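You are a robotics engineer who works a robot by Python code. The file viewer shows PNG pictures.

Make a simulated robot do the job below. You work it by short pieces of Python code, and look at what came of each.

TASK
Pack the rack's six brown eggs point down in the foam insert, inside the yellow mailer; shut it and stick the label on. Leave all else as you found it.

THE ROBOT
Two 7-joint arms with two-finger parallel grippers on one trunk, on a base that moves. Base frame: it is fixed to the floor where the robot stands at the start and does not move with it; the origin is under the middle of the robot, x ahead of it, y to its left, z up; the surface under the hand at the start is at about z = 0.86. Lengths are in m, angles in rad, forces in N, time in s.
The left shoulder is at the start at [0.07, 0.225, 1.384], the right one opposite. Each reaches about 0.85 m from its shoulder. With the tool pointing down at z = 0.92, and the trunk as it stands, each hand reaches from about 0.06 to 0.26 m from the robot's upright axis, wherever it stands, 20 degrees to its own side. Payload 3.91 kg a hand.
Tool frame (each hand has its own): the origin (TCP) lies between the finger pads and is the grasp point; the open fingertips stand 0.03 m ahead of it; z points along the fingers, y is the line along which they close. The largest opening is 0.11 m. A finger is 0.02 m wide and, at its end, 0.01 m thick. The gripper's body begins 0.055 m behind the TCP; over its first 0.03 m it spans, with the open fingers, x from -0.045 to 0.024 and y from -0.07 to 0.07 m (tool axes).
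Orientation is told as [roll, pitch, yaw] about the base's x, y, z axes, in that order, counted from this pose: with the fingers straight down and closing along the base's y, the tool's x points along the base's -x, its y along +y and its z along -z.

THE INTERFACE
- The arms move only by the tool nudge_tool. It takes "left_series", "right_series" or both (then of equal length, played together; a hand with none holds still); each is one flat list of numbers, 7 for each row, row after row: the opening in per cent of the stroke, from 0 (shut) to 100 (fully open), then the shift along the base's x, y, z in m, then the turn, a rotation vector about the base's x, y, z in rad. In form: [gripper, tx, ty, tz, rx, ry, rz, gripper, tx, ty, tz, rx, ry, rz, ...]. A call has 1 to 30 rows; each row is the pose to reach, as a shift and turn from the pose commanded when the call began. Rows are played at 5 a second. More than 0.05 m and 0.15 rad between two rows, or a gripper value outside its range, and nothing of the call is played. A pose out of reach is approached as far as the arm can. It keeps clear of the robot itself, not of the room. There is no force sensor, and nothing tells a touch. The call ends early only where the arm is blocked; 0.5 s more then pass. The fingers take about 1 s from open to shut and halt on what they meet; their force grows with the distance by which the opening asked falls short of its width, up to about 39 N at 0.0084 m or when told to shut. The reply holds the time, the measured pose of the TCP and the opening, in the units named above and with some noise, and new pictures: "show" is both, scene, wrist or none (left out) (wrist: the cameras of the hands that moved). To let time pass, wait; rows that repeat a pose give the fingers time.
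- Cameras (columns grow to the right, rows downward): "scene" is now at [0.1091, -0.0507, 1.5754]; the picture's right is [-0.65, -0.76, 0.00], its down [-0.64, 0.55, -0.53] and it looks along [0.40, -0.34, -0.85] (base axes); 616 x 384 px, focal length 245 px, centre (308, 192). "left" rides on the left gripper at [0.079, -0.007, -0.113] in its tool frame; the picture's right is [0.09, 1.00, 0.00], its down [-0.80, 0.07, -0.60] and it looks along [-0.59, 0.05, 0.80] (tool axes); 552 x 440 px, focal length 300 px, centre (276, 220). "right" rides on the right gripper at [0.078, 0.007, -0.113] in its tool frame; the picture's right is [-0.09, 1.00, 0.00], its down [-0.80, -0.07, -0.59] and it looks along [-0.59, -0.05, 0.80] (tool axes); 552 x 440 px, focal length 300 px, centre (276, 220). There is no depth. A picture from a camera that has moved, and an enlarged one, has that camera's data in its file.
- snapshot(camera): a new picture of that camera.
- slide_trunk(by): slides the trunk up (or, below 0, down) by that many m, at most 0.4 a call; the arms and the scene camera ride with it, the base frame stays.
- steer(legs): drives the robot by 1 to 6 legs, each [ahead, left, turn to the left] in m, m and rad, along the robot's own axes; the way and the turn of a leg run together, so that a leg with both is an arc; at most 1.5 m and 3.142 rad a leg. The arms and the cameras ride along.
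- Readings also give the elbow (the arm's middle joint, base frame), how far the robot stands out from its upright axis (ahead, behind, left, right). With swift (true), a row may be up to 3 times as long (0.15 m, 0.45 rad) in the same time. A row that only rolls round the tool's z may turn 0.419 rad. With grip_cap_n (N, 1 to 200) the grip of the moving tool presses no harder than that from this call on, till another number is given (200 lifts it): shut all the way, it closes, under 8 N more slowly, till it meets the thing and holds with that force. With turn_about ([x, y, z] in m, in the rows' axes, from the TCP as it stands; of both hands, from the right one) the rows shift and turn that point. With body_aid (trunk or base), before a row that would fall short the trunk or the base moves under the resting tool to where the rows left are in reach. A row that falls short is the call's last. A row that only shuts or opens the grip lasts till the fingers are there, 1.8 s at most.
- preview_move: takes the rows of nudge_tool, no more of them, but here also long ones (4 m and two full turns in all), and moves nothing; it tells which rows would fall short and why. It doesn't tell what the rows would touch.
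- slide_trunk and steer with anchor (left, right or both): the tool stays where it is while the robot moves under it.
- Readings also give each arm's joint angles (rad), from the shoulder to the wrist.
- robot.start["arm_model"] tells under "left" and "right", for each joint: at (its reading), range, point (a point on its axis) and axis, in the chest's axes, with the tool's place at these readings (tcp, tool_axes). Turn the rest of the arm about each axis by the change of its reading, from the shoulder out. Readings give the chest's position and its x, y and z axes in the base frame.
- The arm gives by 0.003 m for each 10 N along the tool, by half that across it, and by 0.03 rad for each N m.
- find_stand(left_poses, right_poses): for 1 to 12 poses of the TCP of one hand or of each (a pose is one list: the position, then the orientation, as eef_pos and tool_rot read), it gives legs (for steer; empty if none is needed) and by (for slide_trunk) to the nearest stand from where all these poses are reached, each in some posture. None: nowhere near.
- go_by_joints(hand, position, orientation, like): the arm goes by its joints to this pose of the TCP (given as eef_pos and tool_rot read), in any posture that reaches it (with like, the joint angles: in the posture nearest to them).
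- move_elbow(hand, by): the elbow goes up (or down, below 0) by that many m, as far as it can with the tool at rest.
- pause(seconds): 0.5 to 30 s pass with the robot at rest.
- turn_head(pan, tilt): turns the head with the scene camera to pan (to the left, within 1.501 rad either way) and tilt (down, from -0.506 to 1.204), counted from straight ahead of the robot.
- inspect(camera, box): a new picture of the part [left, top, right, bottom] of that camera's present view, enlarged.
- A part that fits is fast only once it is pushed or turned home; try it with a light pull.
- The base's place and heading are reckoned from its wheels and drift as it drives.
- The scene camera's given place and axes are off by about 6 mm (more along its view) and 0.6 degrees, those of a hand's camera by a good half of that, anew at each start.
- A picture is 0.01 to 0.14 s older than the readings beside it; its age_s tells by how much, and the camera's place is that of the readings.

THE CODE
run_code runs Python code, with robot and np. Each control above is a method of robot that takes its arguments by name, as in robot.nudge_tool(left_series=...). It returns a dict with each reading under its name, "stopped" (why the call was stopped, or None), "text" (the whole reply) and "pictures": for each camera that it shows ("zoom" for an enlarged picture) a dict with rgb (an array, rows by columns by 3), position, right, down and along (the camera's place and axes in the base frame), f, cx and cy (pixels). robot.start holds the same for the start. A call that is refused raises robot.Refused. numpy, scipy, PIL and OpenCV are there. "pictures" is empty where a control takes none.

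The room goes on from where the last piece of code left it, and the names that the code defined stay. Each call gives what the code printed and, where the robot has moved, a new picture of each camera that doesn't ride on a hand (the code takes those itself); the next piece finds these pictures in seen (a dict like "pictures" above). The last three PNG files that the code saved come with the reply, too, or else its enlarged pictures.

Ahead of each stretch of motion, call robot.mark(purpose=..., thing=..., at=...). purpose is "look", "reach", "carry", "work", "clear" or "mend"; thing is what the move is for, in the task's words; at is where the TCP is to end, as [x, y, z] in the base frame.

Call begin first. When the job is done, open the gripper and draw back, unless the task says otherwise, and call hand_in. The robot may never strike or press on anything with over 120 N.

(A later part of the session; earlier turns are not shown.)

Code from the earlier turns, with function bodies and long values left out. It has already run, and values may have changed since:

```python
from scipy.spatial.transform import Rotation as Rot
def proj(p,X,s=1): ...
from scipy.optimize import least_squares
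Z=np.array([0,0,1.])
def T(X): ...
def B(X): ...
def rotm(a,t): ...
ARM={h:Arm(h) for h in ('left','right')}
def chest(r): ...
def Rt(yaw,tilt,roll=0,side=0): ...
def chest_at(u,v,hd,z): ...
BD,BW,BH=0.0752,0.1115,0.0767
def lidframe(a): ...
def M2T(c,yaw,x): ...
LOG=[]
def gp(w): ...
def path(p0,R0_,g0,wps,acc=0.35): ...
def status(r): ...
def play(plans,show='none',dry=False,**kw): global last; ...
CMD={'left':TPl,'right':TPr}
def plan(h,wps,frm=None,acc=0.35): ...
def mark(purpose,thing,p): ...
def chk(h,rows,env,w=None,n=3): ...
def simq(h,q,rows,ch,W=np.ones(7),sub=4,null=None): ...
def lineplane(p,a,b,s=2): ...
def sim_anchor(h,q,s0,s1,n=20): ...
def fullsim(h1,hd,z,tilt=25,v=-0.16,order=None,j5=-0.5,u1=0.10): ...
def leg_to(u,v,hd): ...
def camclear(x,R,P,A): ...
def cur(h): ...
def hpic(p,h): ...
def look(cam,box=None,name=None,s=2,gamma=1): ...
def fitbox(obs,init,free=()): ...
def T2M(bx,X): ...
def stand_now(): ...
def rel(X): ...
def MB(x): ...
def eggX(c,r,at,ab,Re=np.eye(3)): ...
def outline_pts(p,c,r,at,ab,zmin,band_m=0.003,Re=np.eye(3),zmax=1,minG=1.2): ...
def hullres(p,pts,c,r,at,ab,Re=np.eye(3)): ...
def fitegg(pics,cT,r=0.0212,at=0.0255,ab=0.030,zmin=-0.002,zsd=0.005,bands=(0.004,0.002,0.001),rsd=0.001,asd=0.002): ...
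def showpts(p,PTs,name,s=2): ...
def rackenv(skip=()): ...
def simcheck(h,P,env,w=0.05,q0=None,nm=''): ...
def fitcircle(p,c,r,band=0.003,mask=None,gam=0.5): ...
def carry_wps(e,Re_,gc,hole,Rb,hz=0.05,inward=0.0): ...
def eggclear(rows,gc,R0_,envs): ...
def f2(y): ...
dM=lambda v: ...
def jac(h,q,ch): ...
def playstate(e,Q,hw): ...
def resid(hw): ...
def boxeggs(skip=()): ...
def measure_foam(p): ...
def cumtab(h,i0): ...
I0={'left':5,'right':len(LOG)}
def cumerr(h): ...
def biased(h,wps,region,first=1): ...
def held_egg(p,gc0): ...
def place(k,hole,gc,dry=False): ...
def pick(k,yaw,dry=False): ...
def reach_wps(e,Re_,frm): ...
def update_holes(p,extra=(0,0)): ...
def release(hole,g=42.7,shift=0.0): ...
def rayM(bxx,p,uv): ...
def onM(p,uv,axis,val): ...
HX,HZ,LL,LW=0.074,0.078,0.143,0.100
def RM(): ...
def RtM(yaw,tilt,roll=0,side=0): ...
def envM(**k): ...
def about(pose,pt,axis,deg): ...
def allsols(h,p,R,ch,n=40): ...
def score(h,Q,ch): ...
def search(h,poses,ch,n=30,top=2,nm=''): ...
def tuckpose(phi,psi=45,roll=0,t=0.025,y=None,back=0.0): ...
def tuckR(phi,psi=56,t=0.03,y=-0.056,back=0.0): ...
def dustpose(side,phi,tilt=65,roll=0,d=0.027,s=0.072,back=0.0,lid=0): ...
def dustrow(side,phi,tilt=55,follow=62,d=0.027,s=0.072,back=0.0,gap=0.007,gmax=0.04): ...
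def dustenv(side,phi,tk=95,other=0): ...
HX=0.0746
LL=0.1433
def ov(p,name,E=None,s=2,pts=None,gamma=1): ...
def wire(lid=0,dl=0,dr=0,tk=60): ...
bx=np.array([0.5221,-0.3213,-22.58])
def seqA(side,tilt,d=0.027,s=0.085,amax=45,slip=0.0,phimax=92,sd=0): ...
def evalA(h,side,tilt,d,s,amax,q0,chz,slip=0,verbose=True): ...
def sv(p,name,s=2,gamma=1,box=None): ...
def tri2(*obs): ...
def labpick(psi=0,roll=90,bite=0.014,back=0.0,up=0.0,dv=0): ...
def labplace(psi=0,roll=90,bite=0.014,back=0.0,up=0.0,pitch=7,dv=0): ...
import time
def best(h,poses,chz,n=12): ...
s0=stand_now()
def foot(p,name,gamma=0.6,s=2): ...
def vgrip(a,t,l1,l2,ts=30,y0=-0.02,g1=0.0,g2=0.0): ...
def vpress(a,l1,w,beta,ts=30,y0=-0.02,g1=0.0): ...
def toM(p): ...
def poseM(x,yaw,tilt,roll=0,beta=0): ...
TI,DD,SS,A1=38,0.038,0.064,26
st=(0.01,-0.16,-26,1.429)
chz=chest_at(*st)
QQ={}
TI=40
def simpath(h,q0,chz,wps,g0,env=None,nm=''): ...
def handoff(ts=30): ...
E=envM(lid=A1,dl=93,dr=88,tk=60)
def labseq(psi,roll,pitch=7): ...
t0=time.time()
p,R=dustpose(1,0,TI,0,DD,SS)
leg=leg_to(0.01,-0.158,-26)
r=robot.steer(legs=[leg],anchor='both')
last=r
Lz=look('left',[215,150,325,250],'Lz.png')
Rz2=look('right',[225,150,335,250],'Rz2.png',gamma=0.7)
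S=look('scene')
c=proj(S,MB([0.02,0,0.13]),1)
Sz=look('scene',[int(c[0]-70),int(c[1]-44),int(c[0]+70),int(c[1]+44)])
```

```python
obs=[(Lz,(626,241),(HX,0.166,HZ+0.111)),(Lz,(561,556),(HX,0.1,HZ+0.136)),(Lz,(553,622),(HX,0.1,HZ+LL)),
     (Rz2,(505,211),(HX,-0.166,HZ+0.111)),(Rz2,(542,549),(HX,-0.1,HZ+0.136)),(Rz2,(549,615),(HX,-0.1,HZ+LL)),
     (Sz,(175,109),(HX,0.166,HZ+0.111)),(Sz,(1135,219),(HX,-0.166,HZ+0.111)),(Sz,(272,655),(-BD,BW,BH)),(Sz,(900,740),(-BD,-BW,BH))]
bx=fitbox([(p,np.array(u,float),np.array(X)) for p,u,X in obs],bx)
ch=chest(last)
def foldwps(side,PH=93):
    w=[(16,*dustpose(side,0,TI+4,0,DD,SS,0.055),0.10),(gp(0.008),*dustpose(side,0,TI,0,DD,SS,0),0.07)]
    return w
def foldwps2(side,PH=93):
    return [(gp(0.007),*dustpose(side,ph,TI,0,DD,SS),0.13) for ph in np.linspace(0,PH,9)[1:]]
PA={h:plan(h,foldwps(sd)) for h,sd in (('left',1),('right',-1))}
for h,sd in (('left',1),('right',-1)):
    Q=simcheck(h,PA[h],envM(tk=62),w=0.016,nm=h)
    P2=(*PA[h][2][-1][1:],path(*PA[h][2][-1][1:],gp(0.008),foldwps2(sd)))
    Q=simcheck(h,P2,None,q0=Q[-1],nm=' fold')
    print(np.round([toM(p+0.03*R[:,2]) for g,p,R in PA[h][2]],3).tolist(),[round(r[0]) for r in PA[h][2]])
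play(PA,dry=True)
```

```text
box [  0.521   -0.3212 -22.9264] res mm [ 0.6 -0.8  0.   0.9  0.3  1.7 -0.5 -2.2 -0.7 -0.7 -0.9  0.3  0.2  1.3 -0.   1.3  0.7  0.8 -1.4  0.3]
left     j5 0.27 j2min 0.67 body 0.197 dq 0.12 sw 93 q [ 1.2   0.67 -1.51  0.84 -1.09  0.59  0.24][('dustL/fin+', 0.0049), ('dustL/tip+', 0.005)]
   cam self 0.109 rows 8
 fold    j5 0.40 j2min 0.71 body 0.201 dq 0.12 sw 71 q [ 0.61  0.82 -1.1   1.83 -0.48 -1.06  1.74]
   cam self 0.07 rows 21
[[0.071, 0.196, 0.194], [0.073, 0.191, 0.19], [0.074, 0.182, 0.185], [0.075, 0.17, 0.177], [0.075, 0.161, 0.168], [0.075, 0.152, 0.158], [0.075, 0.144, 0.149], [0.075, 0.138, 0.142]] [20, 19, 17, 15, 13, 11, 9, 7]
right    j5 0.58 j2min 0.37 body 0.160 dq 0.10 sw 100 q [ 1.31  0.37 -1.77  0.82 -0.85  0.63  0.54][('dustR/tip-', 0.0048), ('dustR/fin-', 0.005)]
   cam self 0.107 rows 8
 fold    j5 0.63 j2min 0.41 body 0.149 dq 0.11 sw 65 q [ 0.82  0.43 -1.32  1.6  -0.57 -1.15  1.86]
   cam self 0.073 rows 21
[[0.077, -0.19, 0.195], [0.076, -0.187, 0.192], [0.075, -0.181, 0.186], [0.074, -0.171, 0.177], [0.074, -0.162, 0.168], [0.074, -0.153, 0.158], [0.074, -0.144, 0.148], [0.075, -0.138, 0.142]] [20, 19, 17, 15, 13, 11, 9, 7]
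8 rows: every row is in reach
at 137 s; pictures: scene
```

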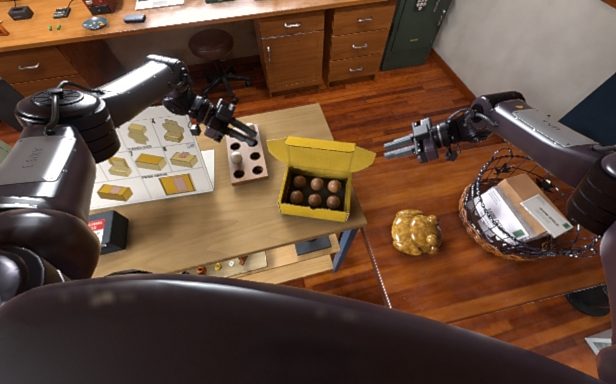

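```python
mark('reach','side flaps of the yellow mailer',PA['left'][2][-1][1])
r=play(PA,grip_cap_n=200)
L=look('left',name='L.png'); Rr=look('right',name='Rr.png',gamma=0.7)
Sz=look('scene',[255,120,395,230],'Sz.png')
for h in ('left','right'): p,R=cur(h); print(h,toM(p+0.03*R[:,2]))
```

```text
left T [ 0.6478 -0.2061  1.0284] w 0.0085 q [1.201, 0.672, -1.506, 0.846, -1.094, 0.576, 0.237]
right T [ 0.5275 -0.494   1.0252] w 0.0077 q [1.3, 0.368, -1.754, 0.826, -0.85, 0.627, 0.536]
t 140.0 stopped None chest [-0.0306, -0.1575, 1.4291] [-0.0394, -0.1583, -0.768]
left [0.072  0.1362 0.1451]
right [ 0.0733 -0.1372  0.142 ]
at 140 s; pictures: scene, L.png, Rr.png, Sz.png
```

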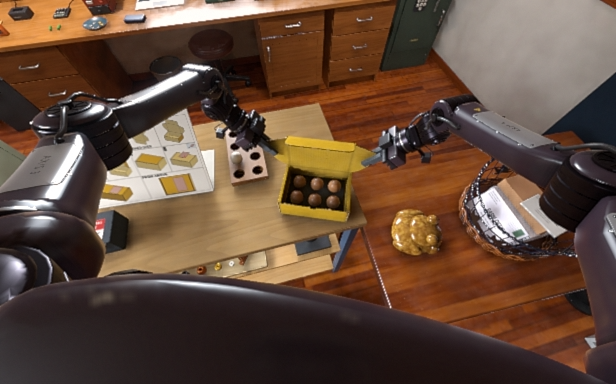

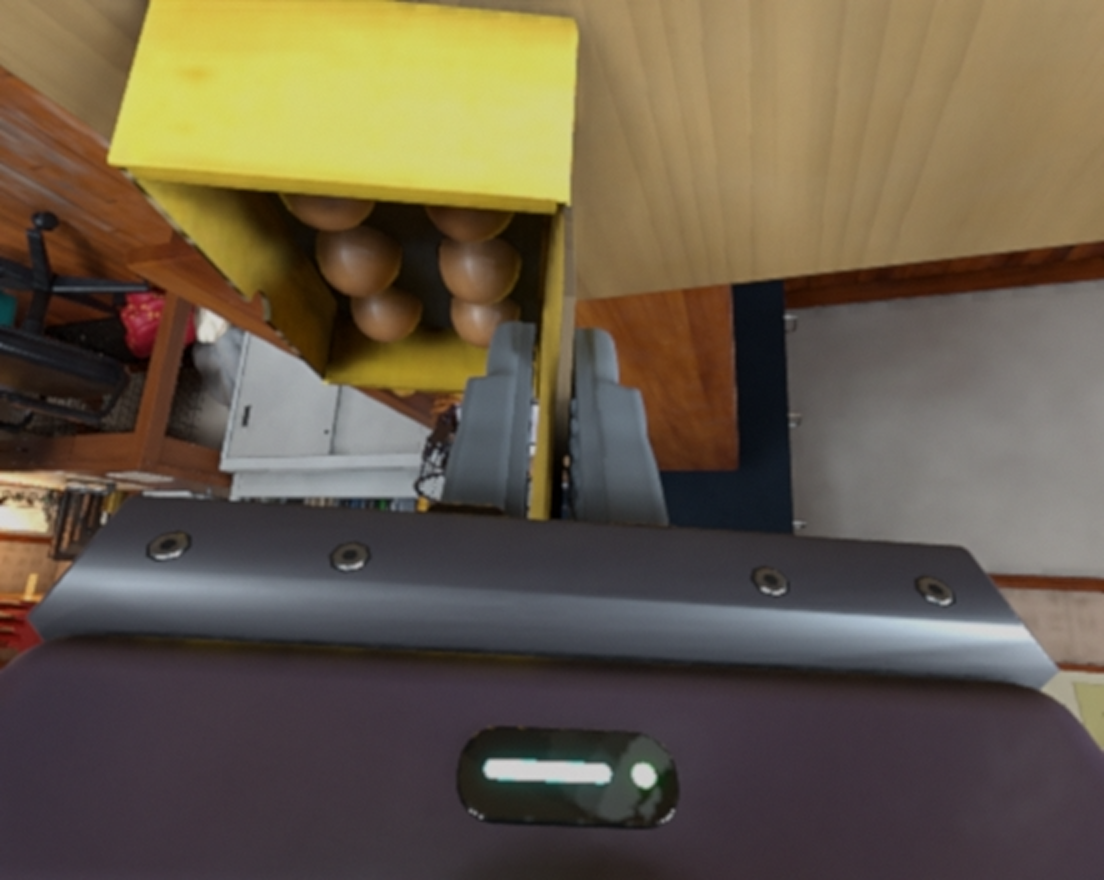

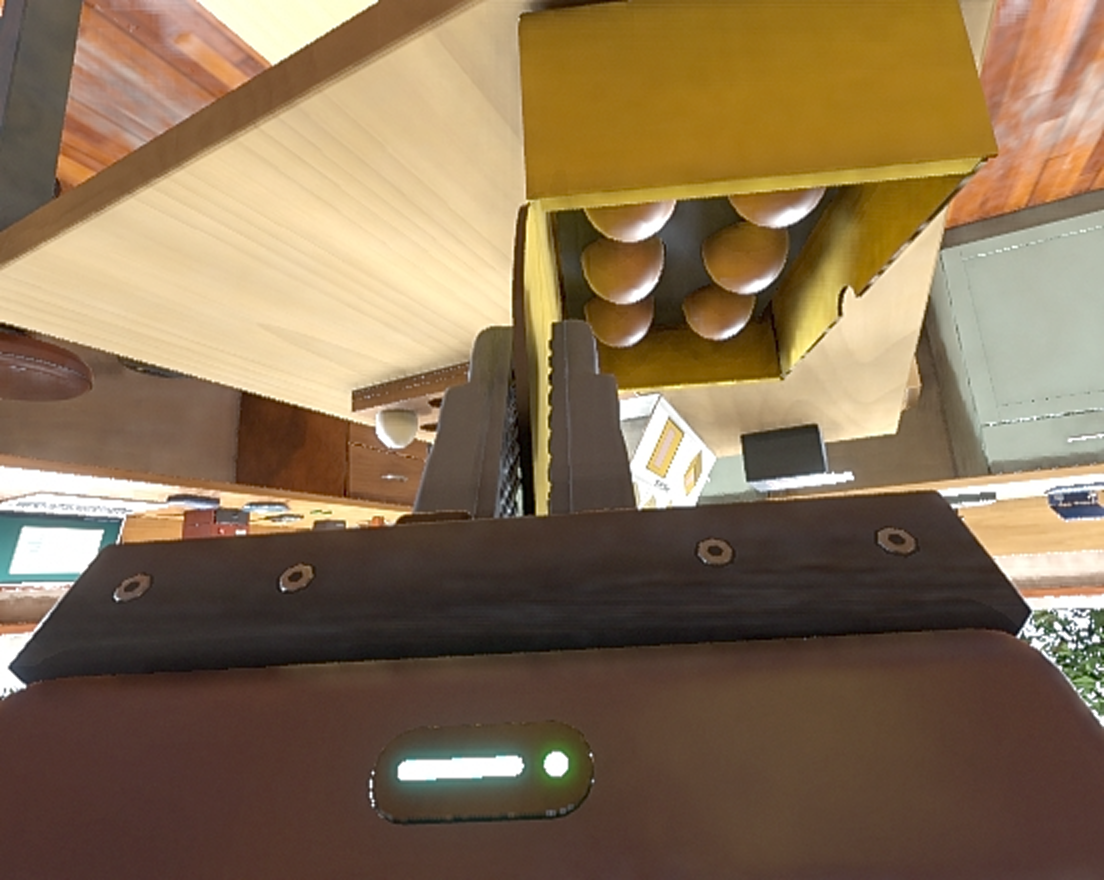

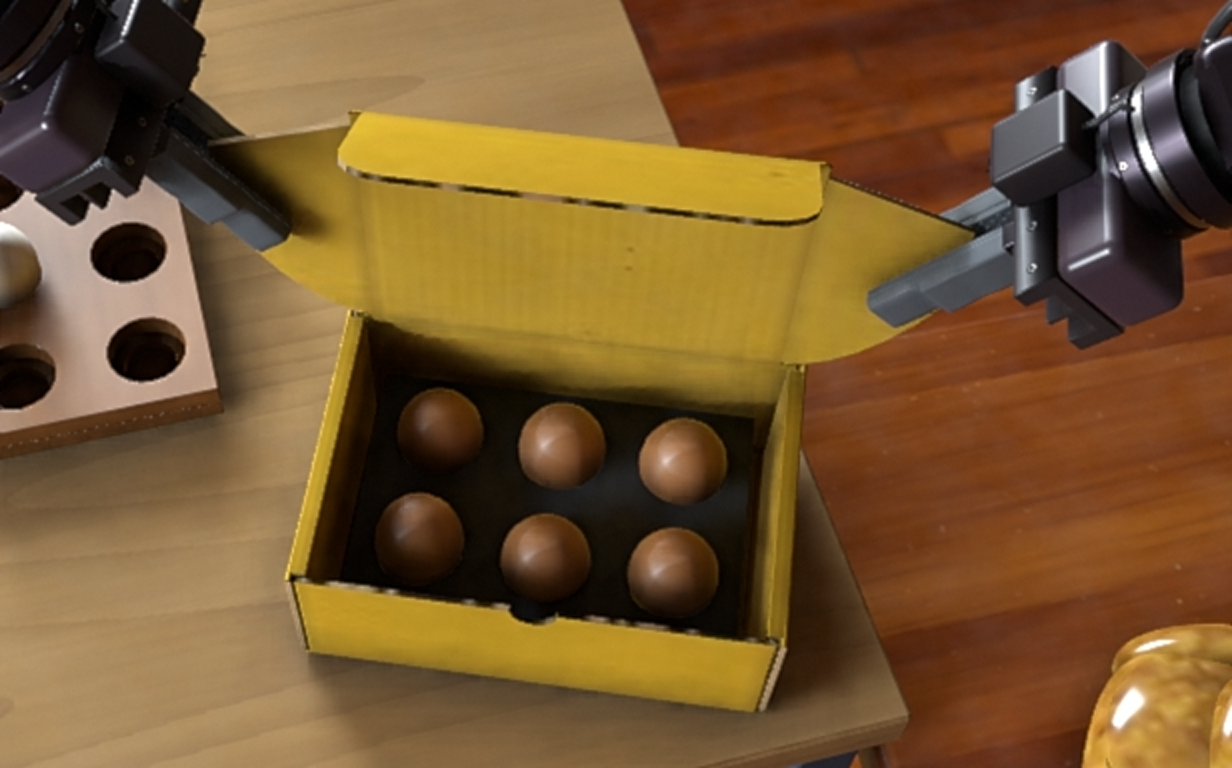

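```python
def foldwps2(side,PH=93):
    return [(gp(0.008),*dustpose(side,ph,TI,0,DD,SS),0.13) for ph in np.linspace(0,PH,9)[1:]]
PF={h:plan(h,foldwps2(sd)) for h,sd in (('left',1),('right',-1))}
if play(PF,dry=True):
    mark('work','side flaps of the yellow mailer',PF['left'][2][-1][1])
    r=play(PF)
    L=look('left',name='L.png'); Rr=look('right',name='Rr.png',gamma=0.7)
    Sz=look('scene',[255,120,395,230]); ov(Sz,'Sz.png',wire(0,93,93,62))
    for h in ('left','right'): p,R=cur(h); print(h,toM(p+0.03*R[:,2]))
```

```text
21 rows: every row is in reach
left T [ 0.5732 -0.2384  1.0251] w 0.0081 q [0.583, 0.812, -1.075, 1.824, -0.454, -1.056, 1.695]
right T [ 0.4992 -0.4181  1.027 ] w 0.0077 q [0.812, 0.429, -1.292, 1.6, -0.585, -1.148, 1.857]
t 144.7 stopped None chest [-0.0318, -0.1557, 1.4291] [-0.0394, -0.1583, -0.768]
left [0.0351 0.0976 0.1418]
right [ 0.0368 -0.0987  0.1436]
at 145 s; pictures: scene, L.png, Rr.png, Sz.png
```

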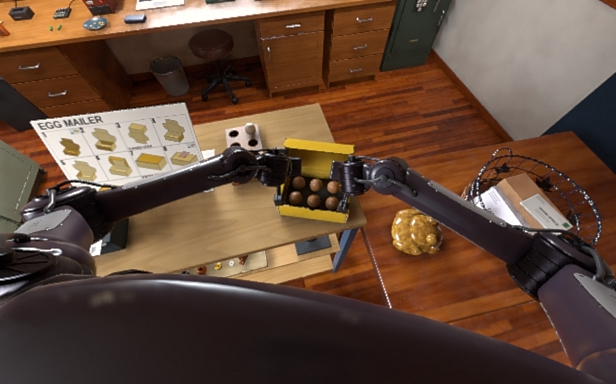

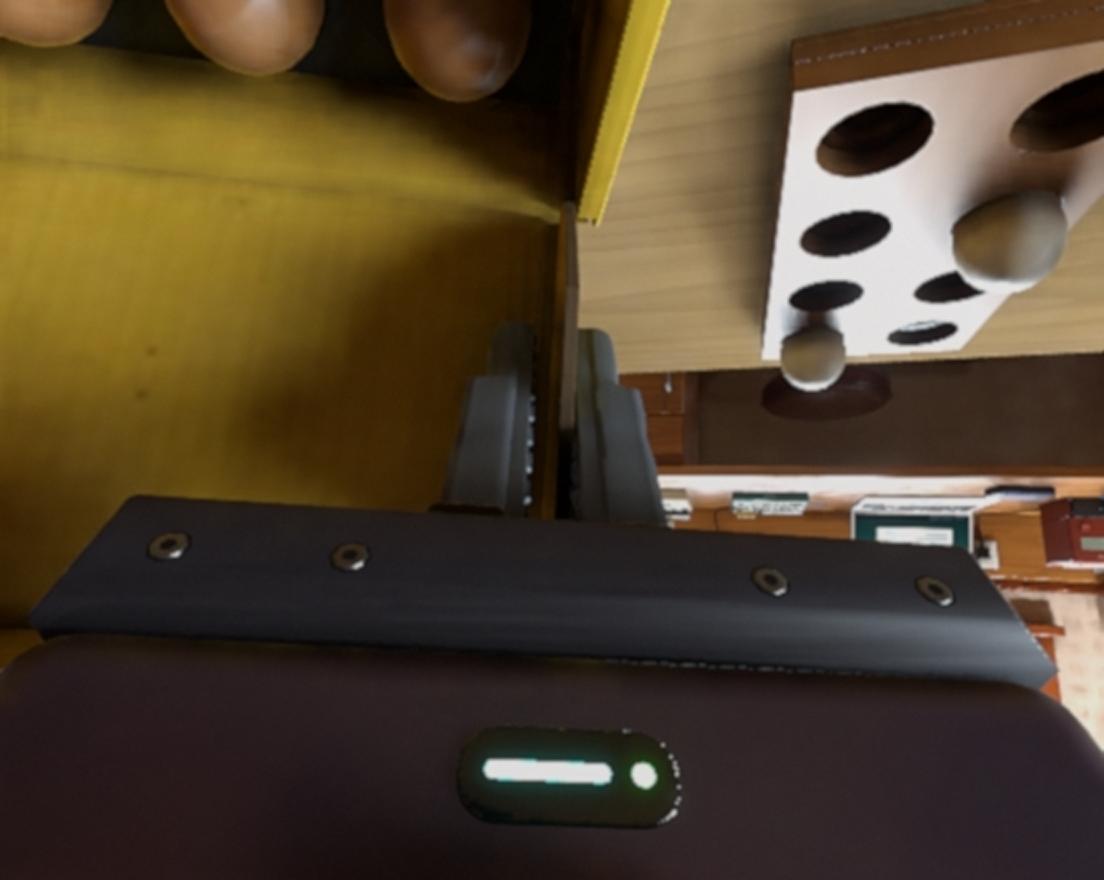

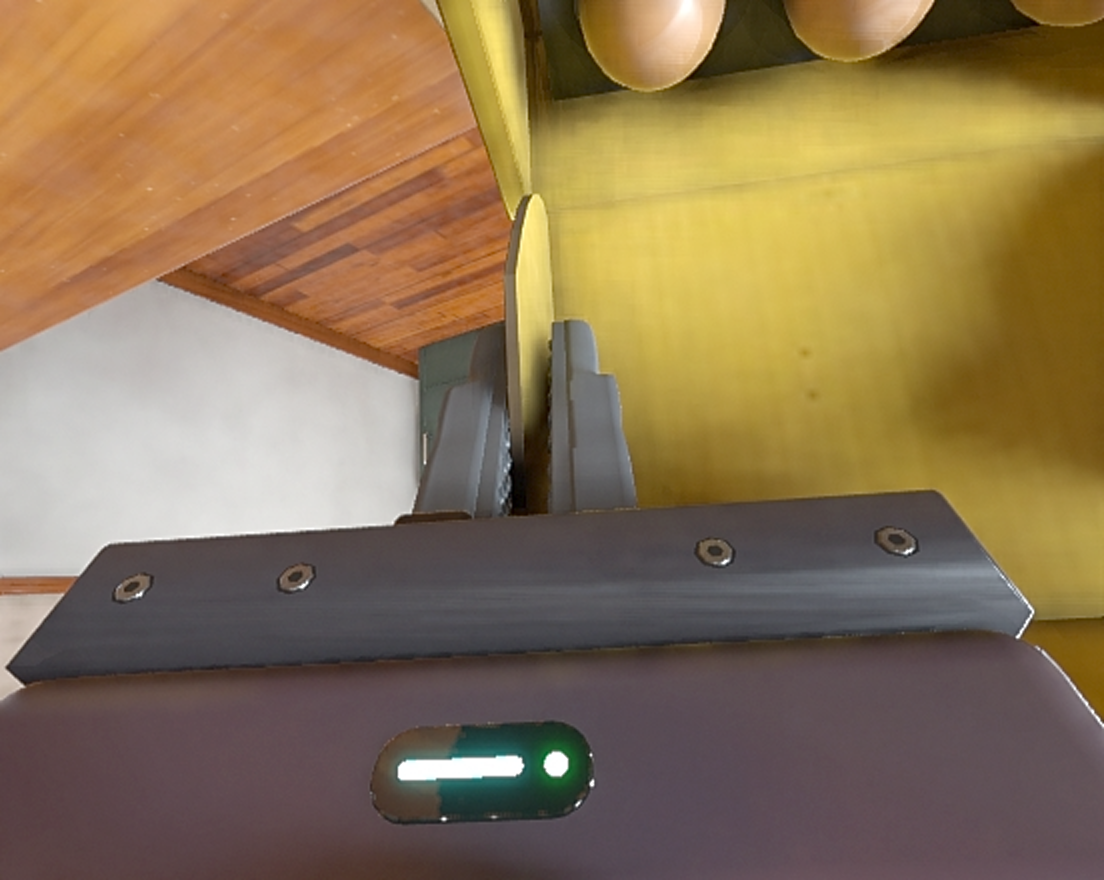

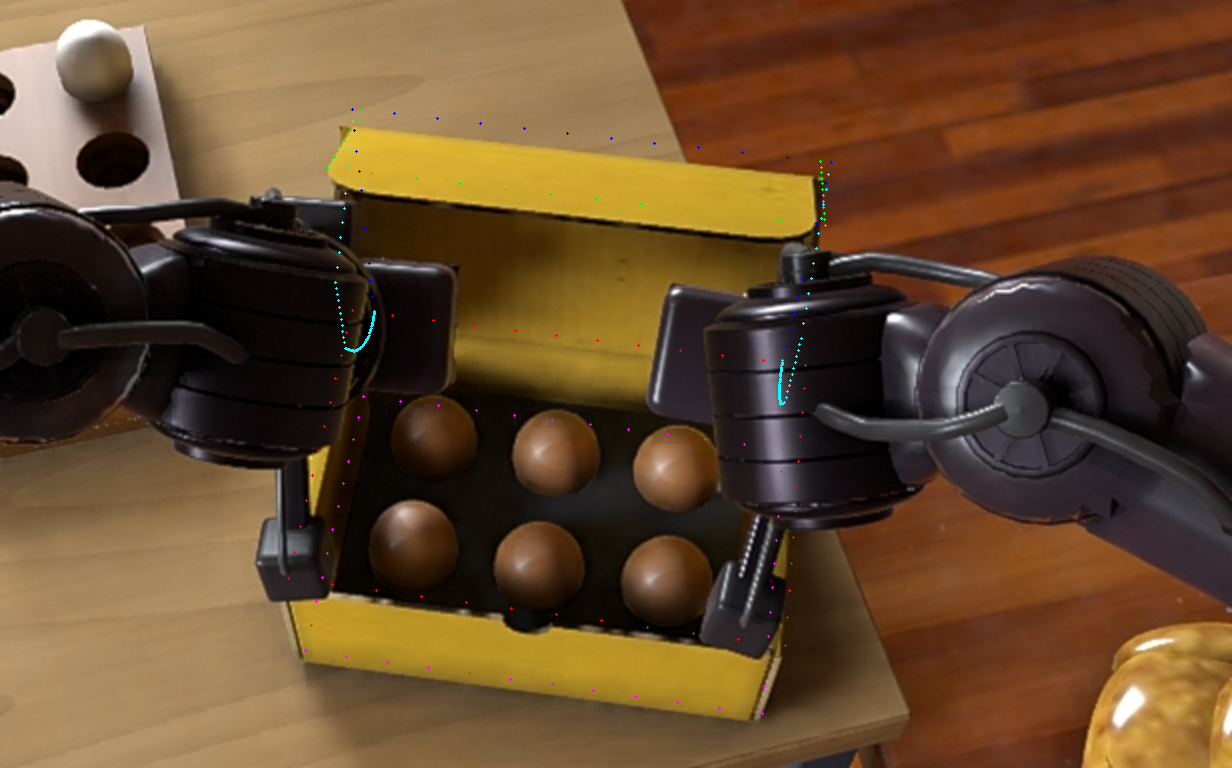

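```python
Lz=look('left',[215,60,345,164],'Lz.png',gamma=0.7)
Rz2=look('right',[205,60,335,164],'Rz2.png',gamma=0.8)
Sz=look('scene',[255,120,395,230],'Sz.png')
```

```text
at 145 s; pictures: Lz.png, Rz2.png, Sz.png
```

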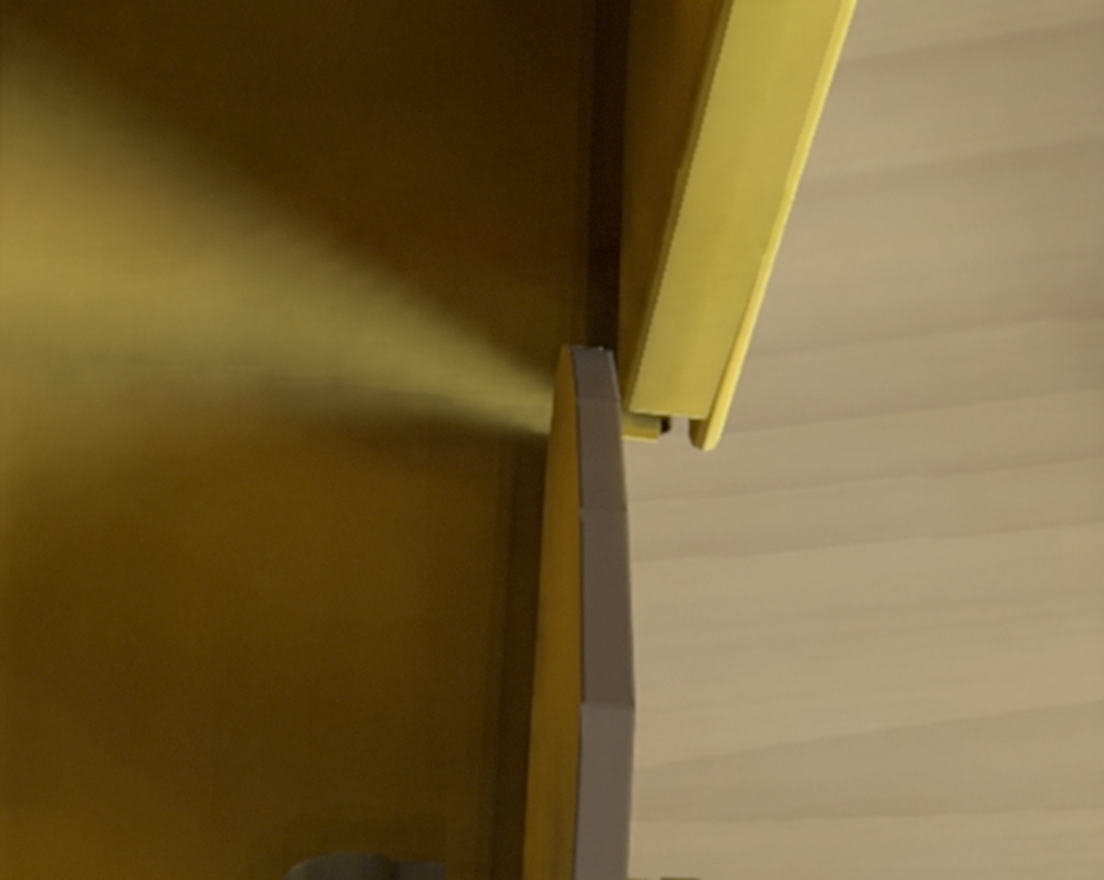

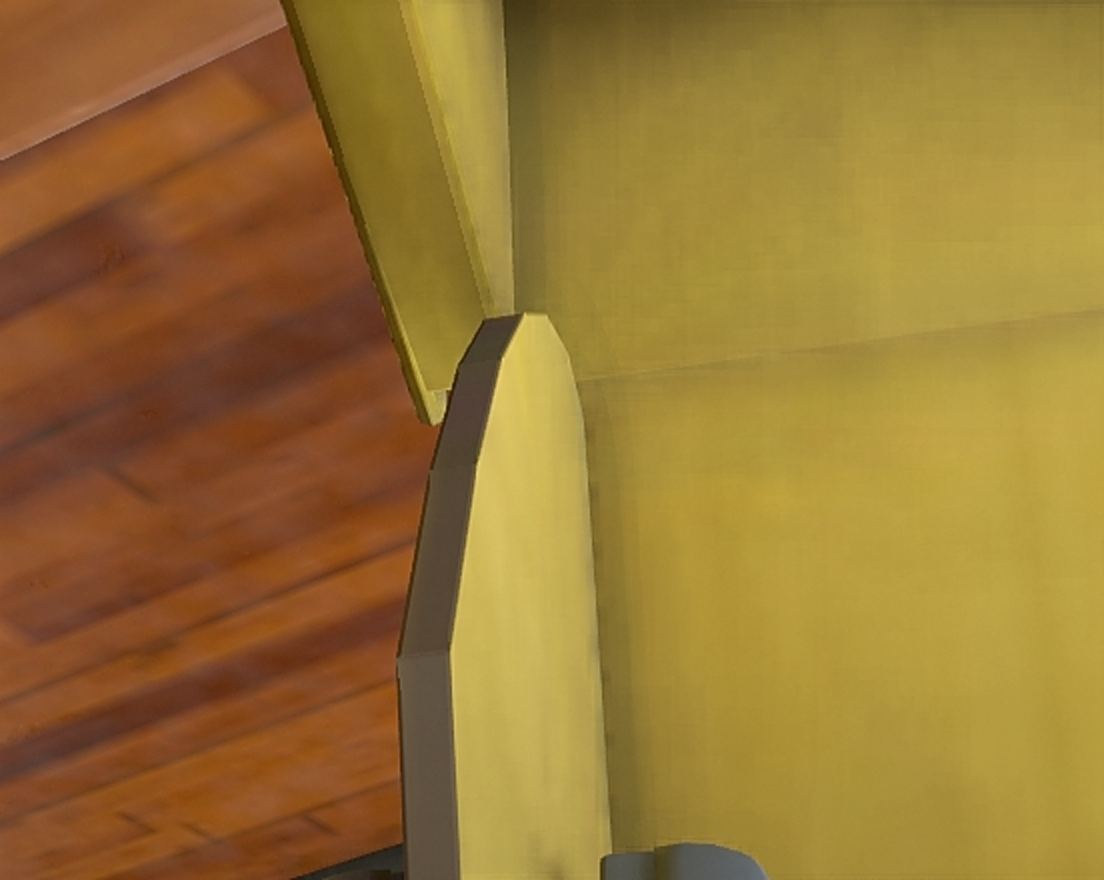

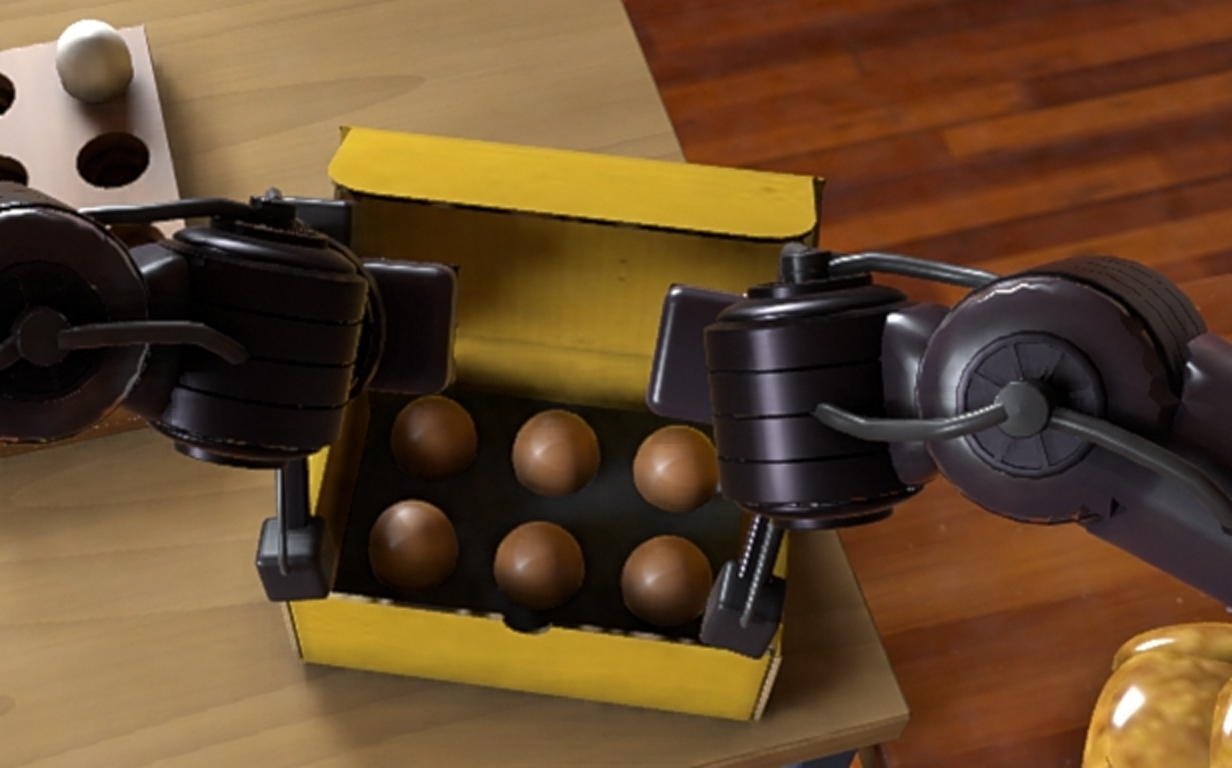

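```python
def lidpt(a,y,s): o,e,n=lidframe(a); return o+np.array([0,y,0])+s*e
def dustpt(a,sd,ph,d,s):
    o,e,n=lidframe(a); Y=np.array([0,1.,0]); return o+sd*LW*Y+d*(sd*Y*np.cos(np.radians(ph))+n*np.sin(np.radians(ph)))+s*e
def tuckpt(a,t,y,l):
    o,e,n=lidframe(a); return o+LL*e+np.array([0,y,0])+l*(e*np.cos(np.radians(t))+n*np.sin(np.radians(t)))
def fitall(obs,x0,names):
    def f(x): return np.concatenate([(proj(p,B(M2T(x[:2],x[2],np.array(X(x) if callable(X) else X))),2)-uv)*np.linalg.norm(MB([0,0,.1])-p['position'])/p['f']/2*1000 for p,uv,X in obs]+[(x[3:]-x0[3:])*0.01])
    s=least_squares(f,x0,x_scale=[.001,.001,.3]+[.5]*(len(x0)-3)); print(s.x[:3],dict(zip(names,np.round(s.x[3:],1))),'res',np.round(s.fun,1)); return s.x
obs=[(Sz,(302,659),(-BD,BW,0)),(Sz,(757,720),(-BD,-BW,0)),(Sz,(342,128),lambda x:lidpt(x[3],.1,LL)),(Sz,(824,180),lambda x:lidpt(x[3],-.1,LL)),
     (Lz,(712,448),(BD,BW,0.078)),(Rz2,(424,422),(BD,-BW,0.078)),
     (Lz,(608,705),lambda x:dustpt(x[3],1,x[4],.066,.063)),(Lz,(603,509),lambda x:dustpt(x[3],1,x[4],.05,.038)),
     (Rz2,(425,654),lambda x:dustpt(x[3],-1,x[5],.066,.063)),(Rz2,(454,466),lambda x:dustpt(x[3],-1,x[5],.05,.038))]
x=fitall(obs,np.r_[bx,2,90,90],['a','dl','dr']); print(bx)
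print('near',[np.round(onM(Lz,uv,2,0.076),4) for uv in ((632,410),(730,0),(857,0))],[np.round(onM(Rz2,uv,2,0.076),4) for uv in ((497,315),(415,0),(280,0))])
```

```text
[  0.5179  -0.318  -22.5847] {'a': np.float64(2.2), 'dl': np.float64(92.8), 'dr': np.float64(88.8)} res [-0.8 -0.   0.7 -0.2 -0.1 -0.8  0.3 -0.6 -0.7  0.7  0.5  0.5  0.1  0.6 -0.1 -2.3 -0.5  0.7  0.6 -2.2  0.   0.  -0. ]
[  0.521   -0.3212 -22.9264]
near [array([0.0678, 0.1074, 0.076 ]), array([0.0225, 0.1066, 0.076 ]), array([0.021 , 0.1146, 0.076 ])] [array([ 0.0608, -0.1018,  0.076 ]), array([ 0.0275, -0.1018,  0.076 ]), array([ 0.0258, -0.1105,  0.076 ])]
at 145 s; pictures: none, as the robot has not moved
```

```python
bx=x[:3].copy(); a0=2.2
PC={};PT={}
for h,sd in (('left',1),('right',-1)):
    p,R=cur(h); t=toM(p+0.03*R[:,2]); print(h,t, np.round(rotm(Z,-np.radians(bx[2]))@T(R[:,1]),3))
    Rn=RtM(sd*2.0,TI); d=HX-t[0]; tn=np.array([t[0],sd*(LW-d*np.sin(np.radians(2.0))),t[2]]); pn=MB(tn)-0.03*Rn[:,2]
    rows=[(gp(0.005),(p+pn)/2,Rot.from_rotvec(Rot.from_matrix(Rn@R.T).as_rotvec()/2).as_matrix()@R),(0,pn,Rn),(0,pn,Rn),(0,pn,Rn)]
    PC[h]=(p,R,rows)
    w=[(0,*about((pn,Rn),MB([HX,0,HZ]),dM([0,-1,0]),a),0.06) for a in np.linspace(0,27-a0,5)[1:]]
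    PT[h]=(pn,Rn,path(pn,Rn,0,w))
    Q=simcheck(h,(p,R,rows+PT[h][2]),None,nm=h)
play({h:(PC[h][0],PC[h][1],PC[h][2]+PT[h][2]) for h in PC},dry=True)
```

```text
left [0.0398 0.0956 0.1418] [-0.046  0.999 -0.001]
left     j5 0.43 j2min 0.75 body 0.124 dq 0.15 sw 98 q [ 0.75  0.75 -1.9   1.71  1.03 -0.9   1.04]
   cam self 0.043 rows 16
right [ 0.0403 -0.1007  0.1436] [0.06  0.998 0.004]
right    j3 0.19 j2min 0.25 body 0.145 dq 0.10 sw 118 q [ 1.25  0.25 -2.37  1.6   0.43 -1.29  1.93]
   cam self 0.07 rows 16
16 rows: every row is in reach
at 145 s; pictures: scene
```

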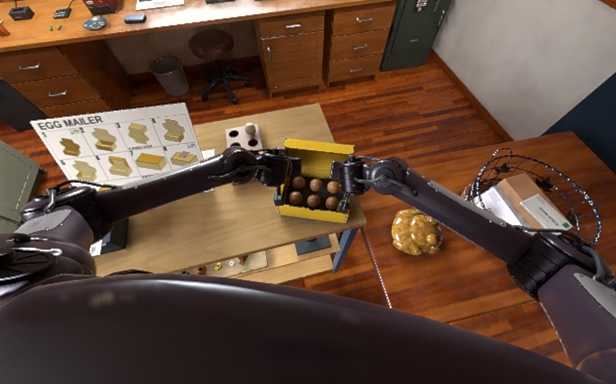

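```python
mark('work','side flaps and lid of the yellow mailer',PT['left'][2][-1][1])
r=play(PC,grip_cap_n=8)
wl,wr=r['left_gripper_width'],r['right_gripper_width']
Lz=look('left',[215,60,345,164],'Lz.png',gamma=0.7)
Rz2=look('right',[205,60,335,164],'Rz2.png',gamma=0.8)
Sz=look('scene',[255,120,395,230]); ov(Sz,'Sz.png',wire(2.2,92,92,62))
for h in ('left','right'): p,R=cur(h); print(h,toM(p+0.03*R[:,2]))
```

```text
left T [ 0.5755 -0.2358  1.0232] w 0.0027 q [0.581, 0.822, -1.072, 1.822, -0.459, -1.035, 1.686]
right T [ 0.4979 -0.4164  1.0273] w 0.0031 q [0.838, 0.433, -1.325, 1.599, -0.593, -1.124, 1.873]
t 146.4 stopped None chest [-0.0334, -0.1564, 1.4289] [-0.0395, -0.1583, -0.768]
left [0.0409 0.0985 0.1399]
right [ 0.0386 -0.0992  0.144 ]
at 146 s; pictures: scene, Lz.png, Rz2.png, Sz.png
```

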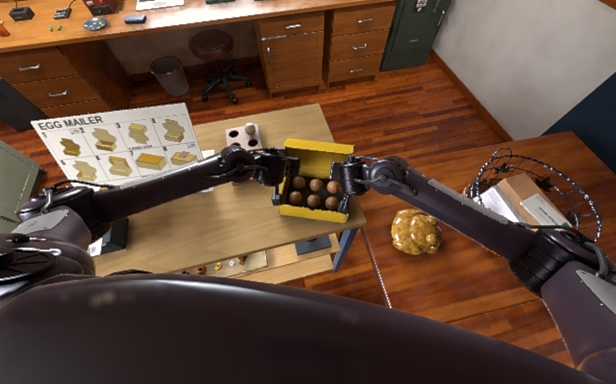

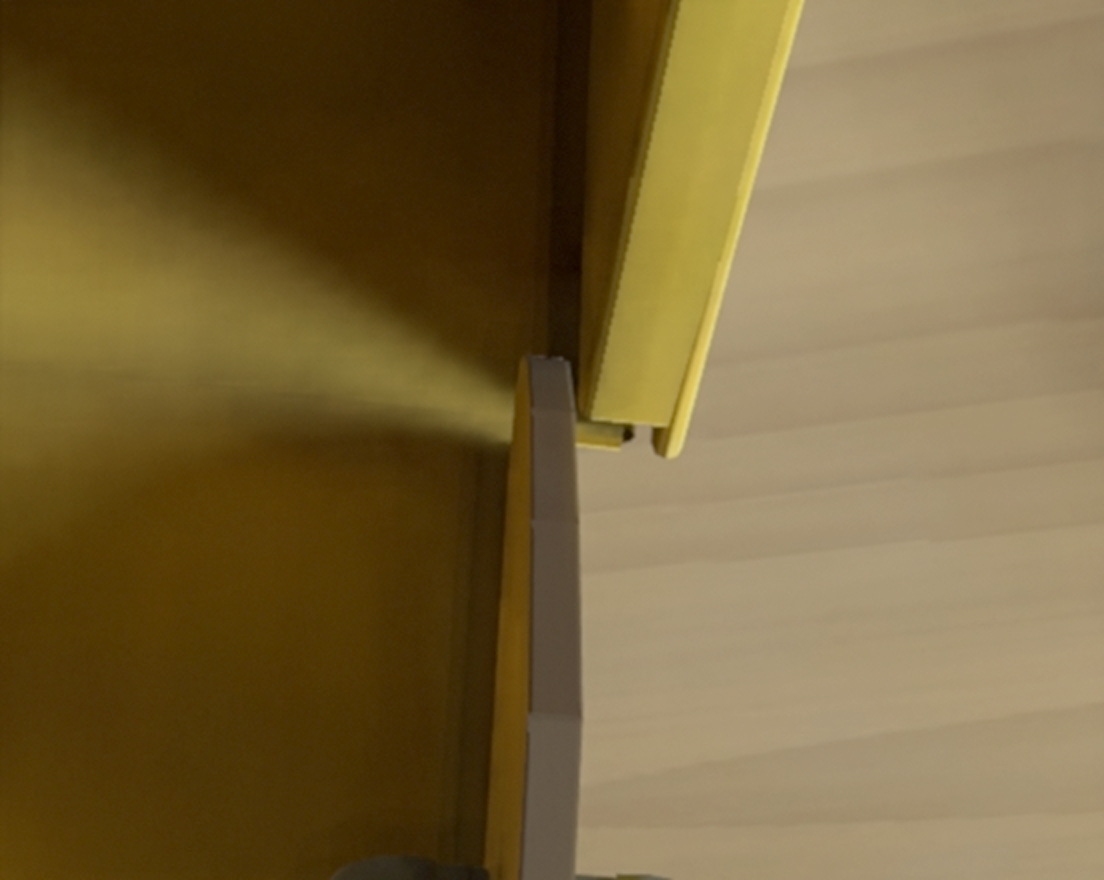

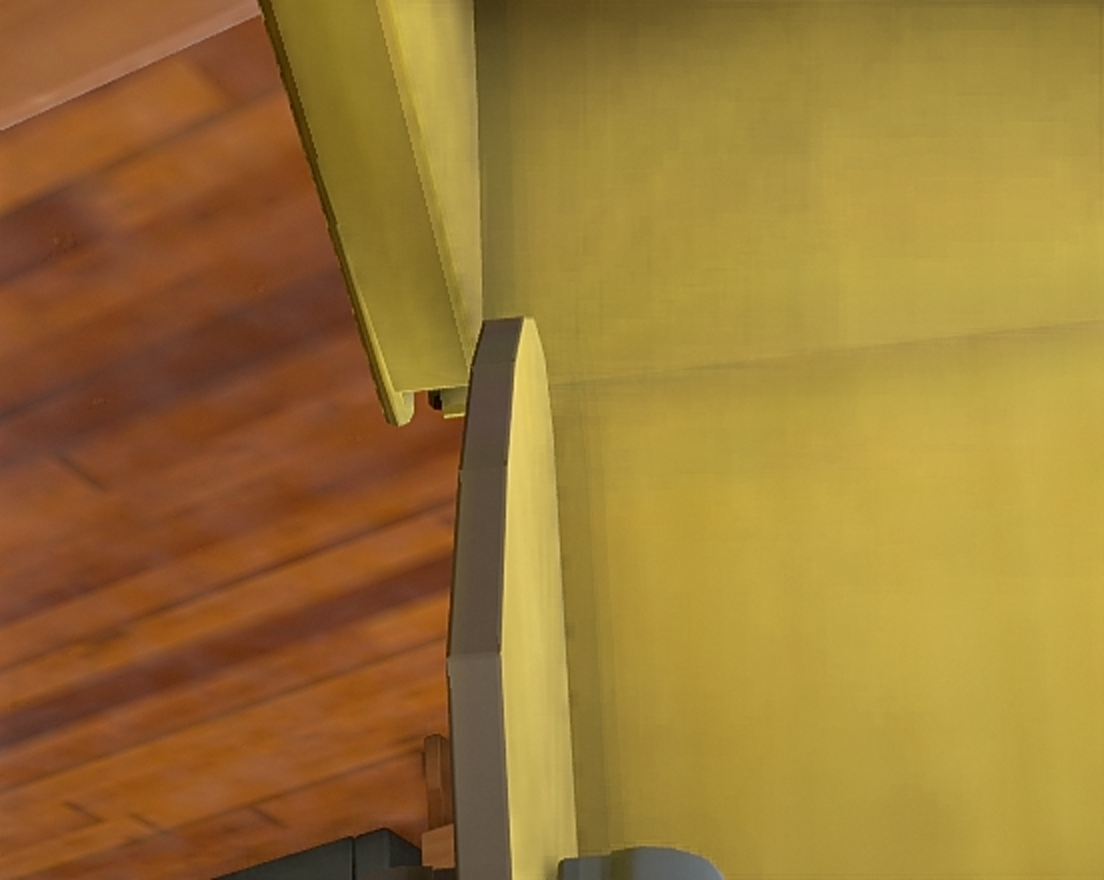

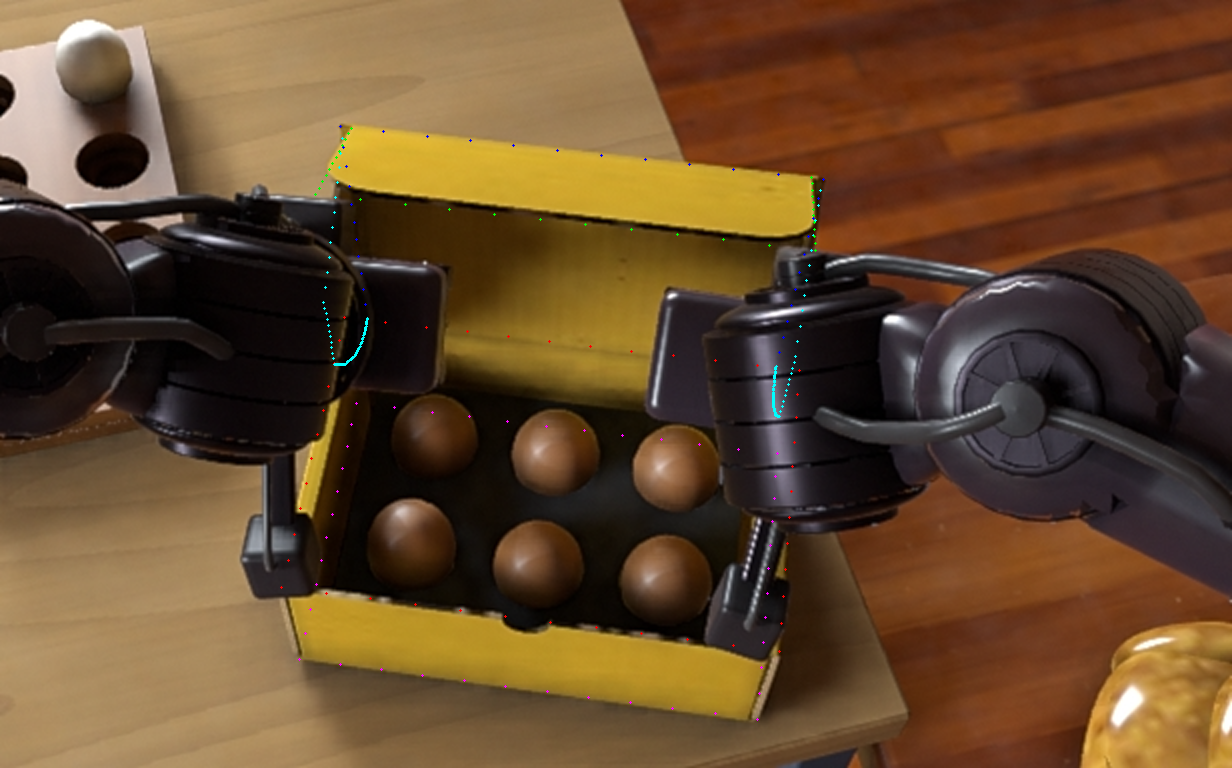

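```python
r=play(PT)
L=look('left',name='L.png',gamma=0.7); Rr=look('right',name='Rr.png',gamma=0.8)
Sz=look('scene',[255,120,395,230]); ov(Sz,'Sz.png',wire(27,92,92,60))
for h in ('left','right'): p,R=cur(h); print(h,toM(p+0.03*R[:,2]))
```

```text
left T [ 0.5494 -0.2242  0.9951] w 0.0027 q [0.757, 0.756, -1.895, 1.705, 1.014, -0.892, 1.056]
right T [ 0.4709 -0.4029  0.9973] w 0.0031 q [1.253, 0.246, -2.372, 1.597, 0.431, -1.292, 1.923]
t 149.5 stopped None chest [-0.0321, -0.1561, 1.4285] [-0.0394, -0.1583, -0.768]
left [0.0203 0.0992 0.1221]
right [ 0.0164 -0.0971  0.1242]
at 150 s; pictures: scene, L.png, Rr.png, Sz.png
```

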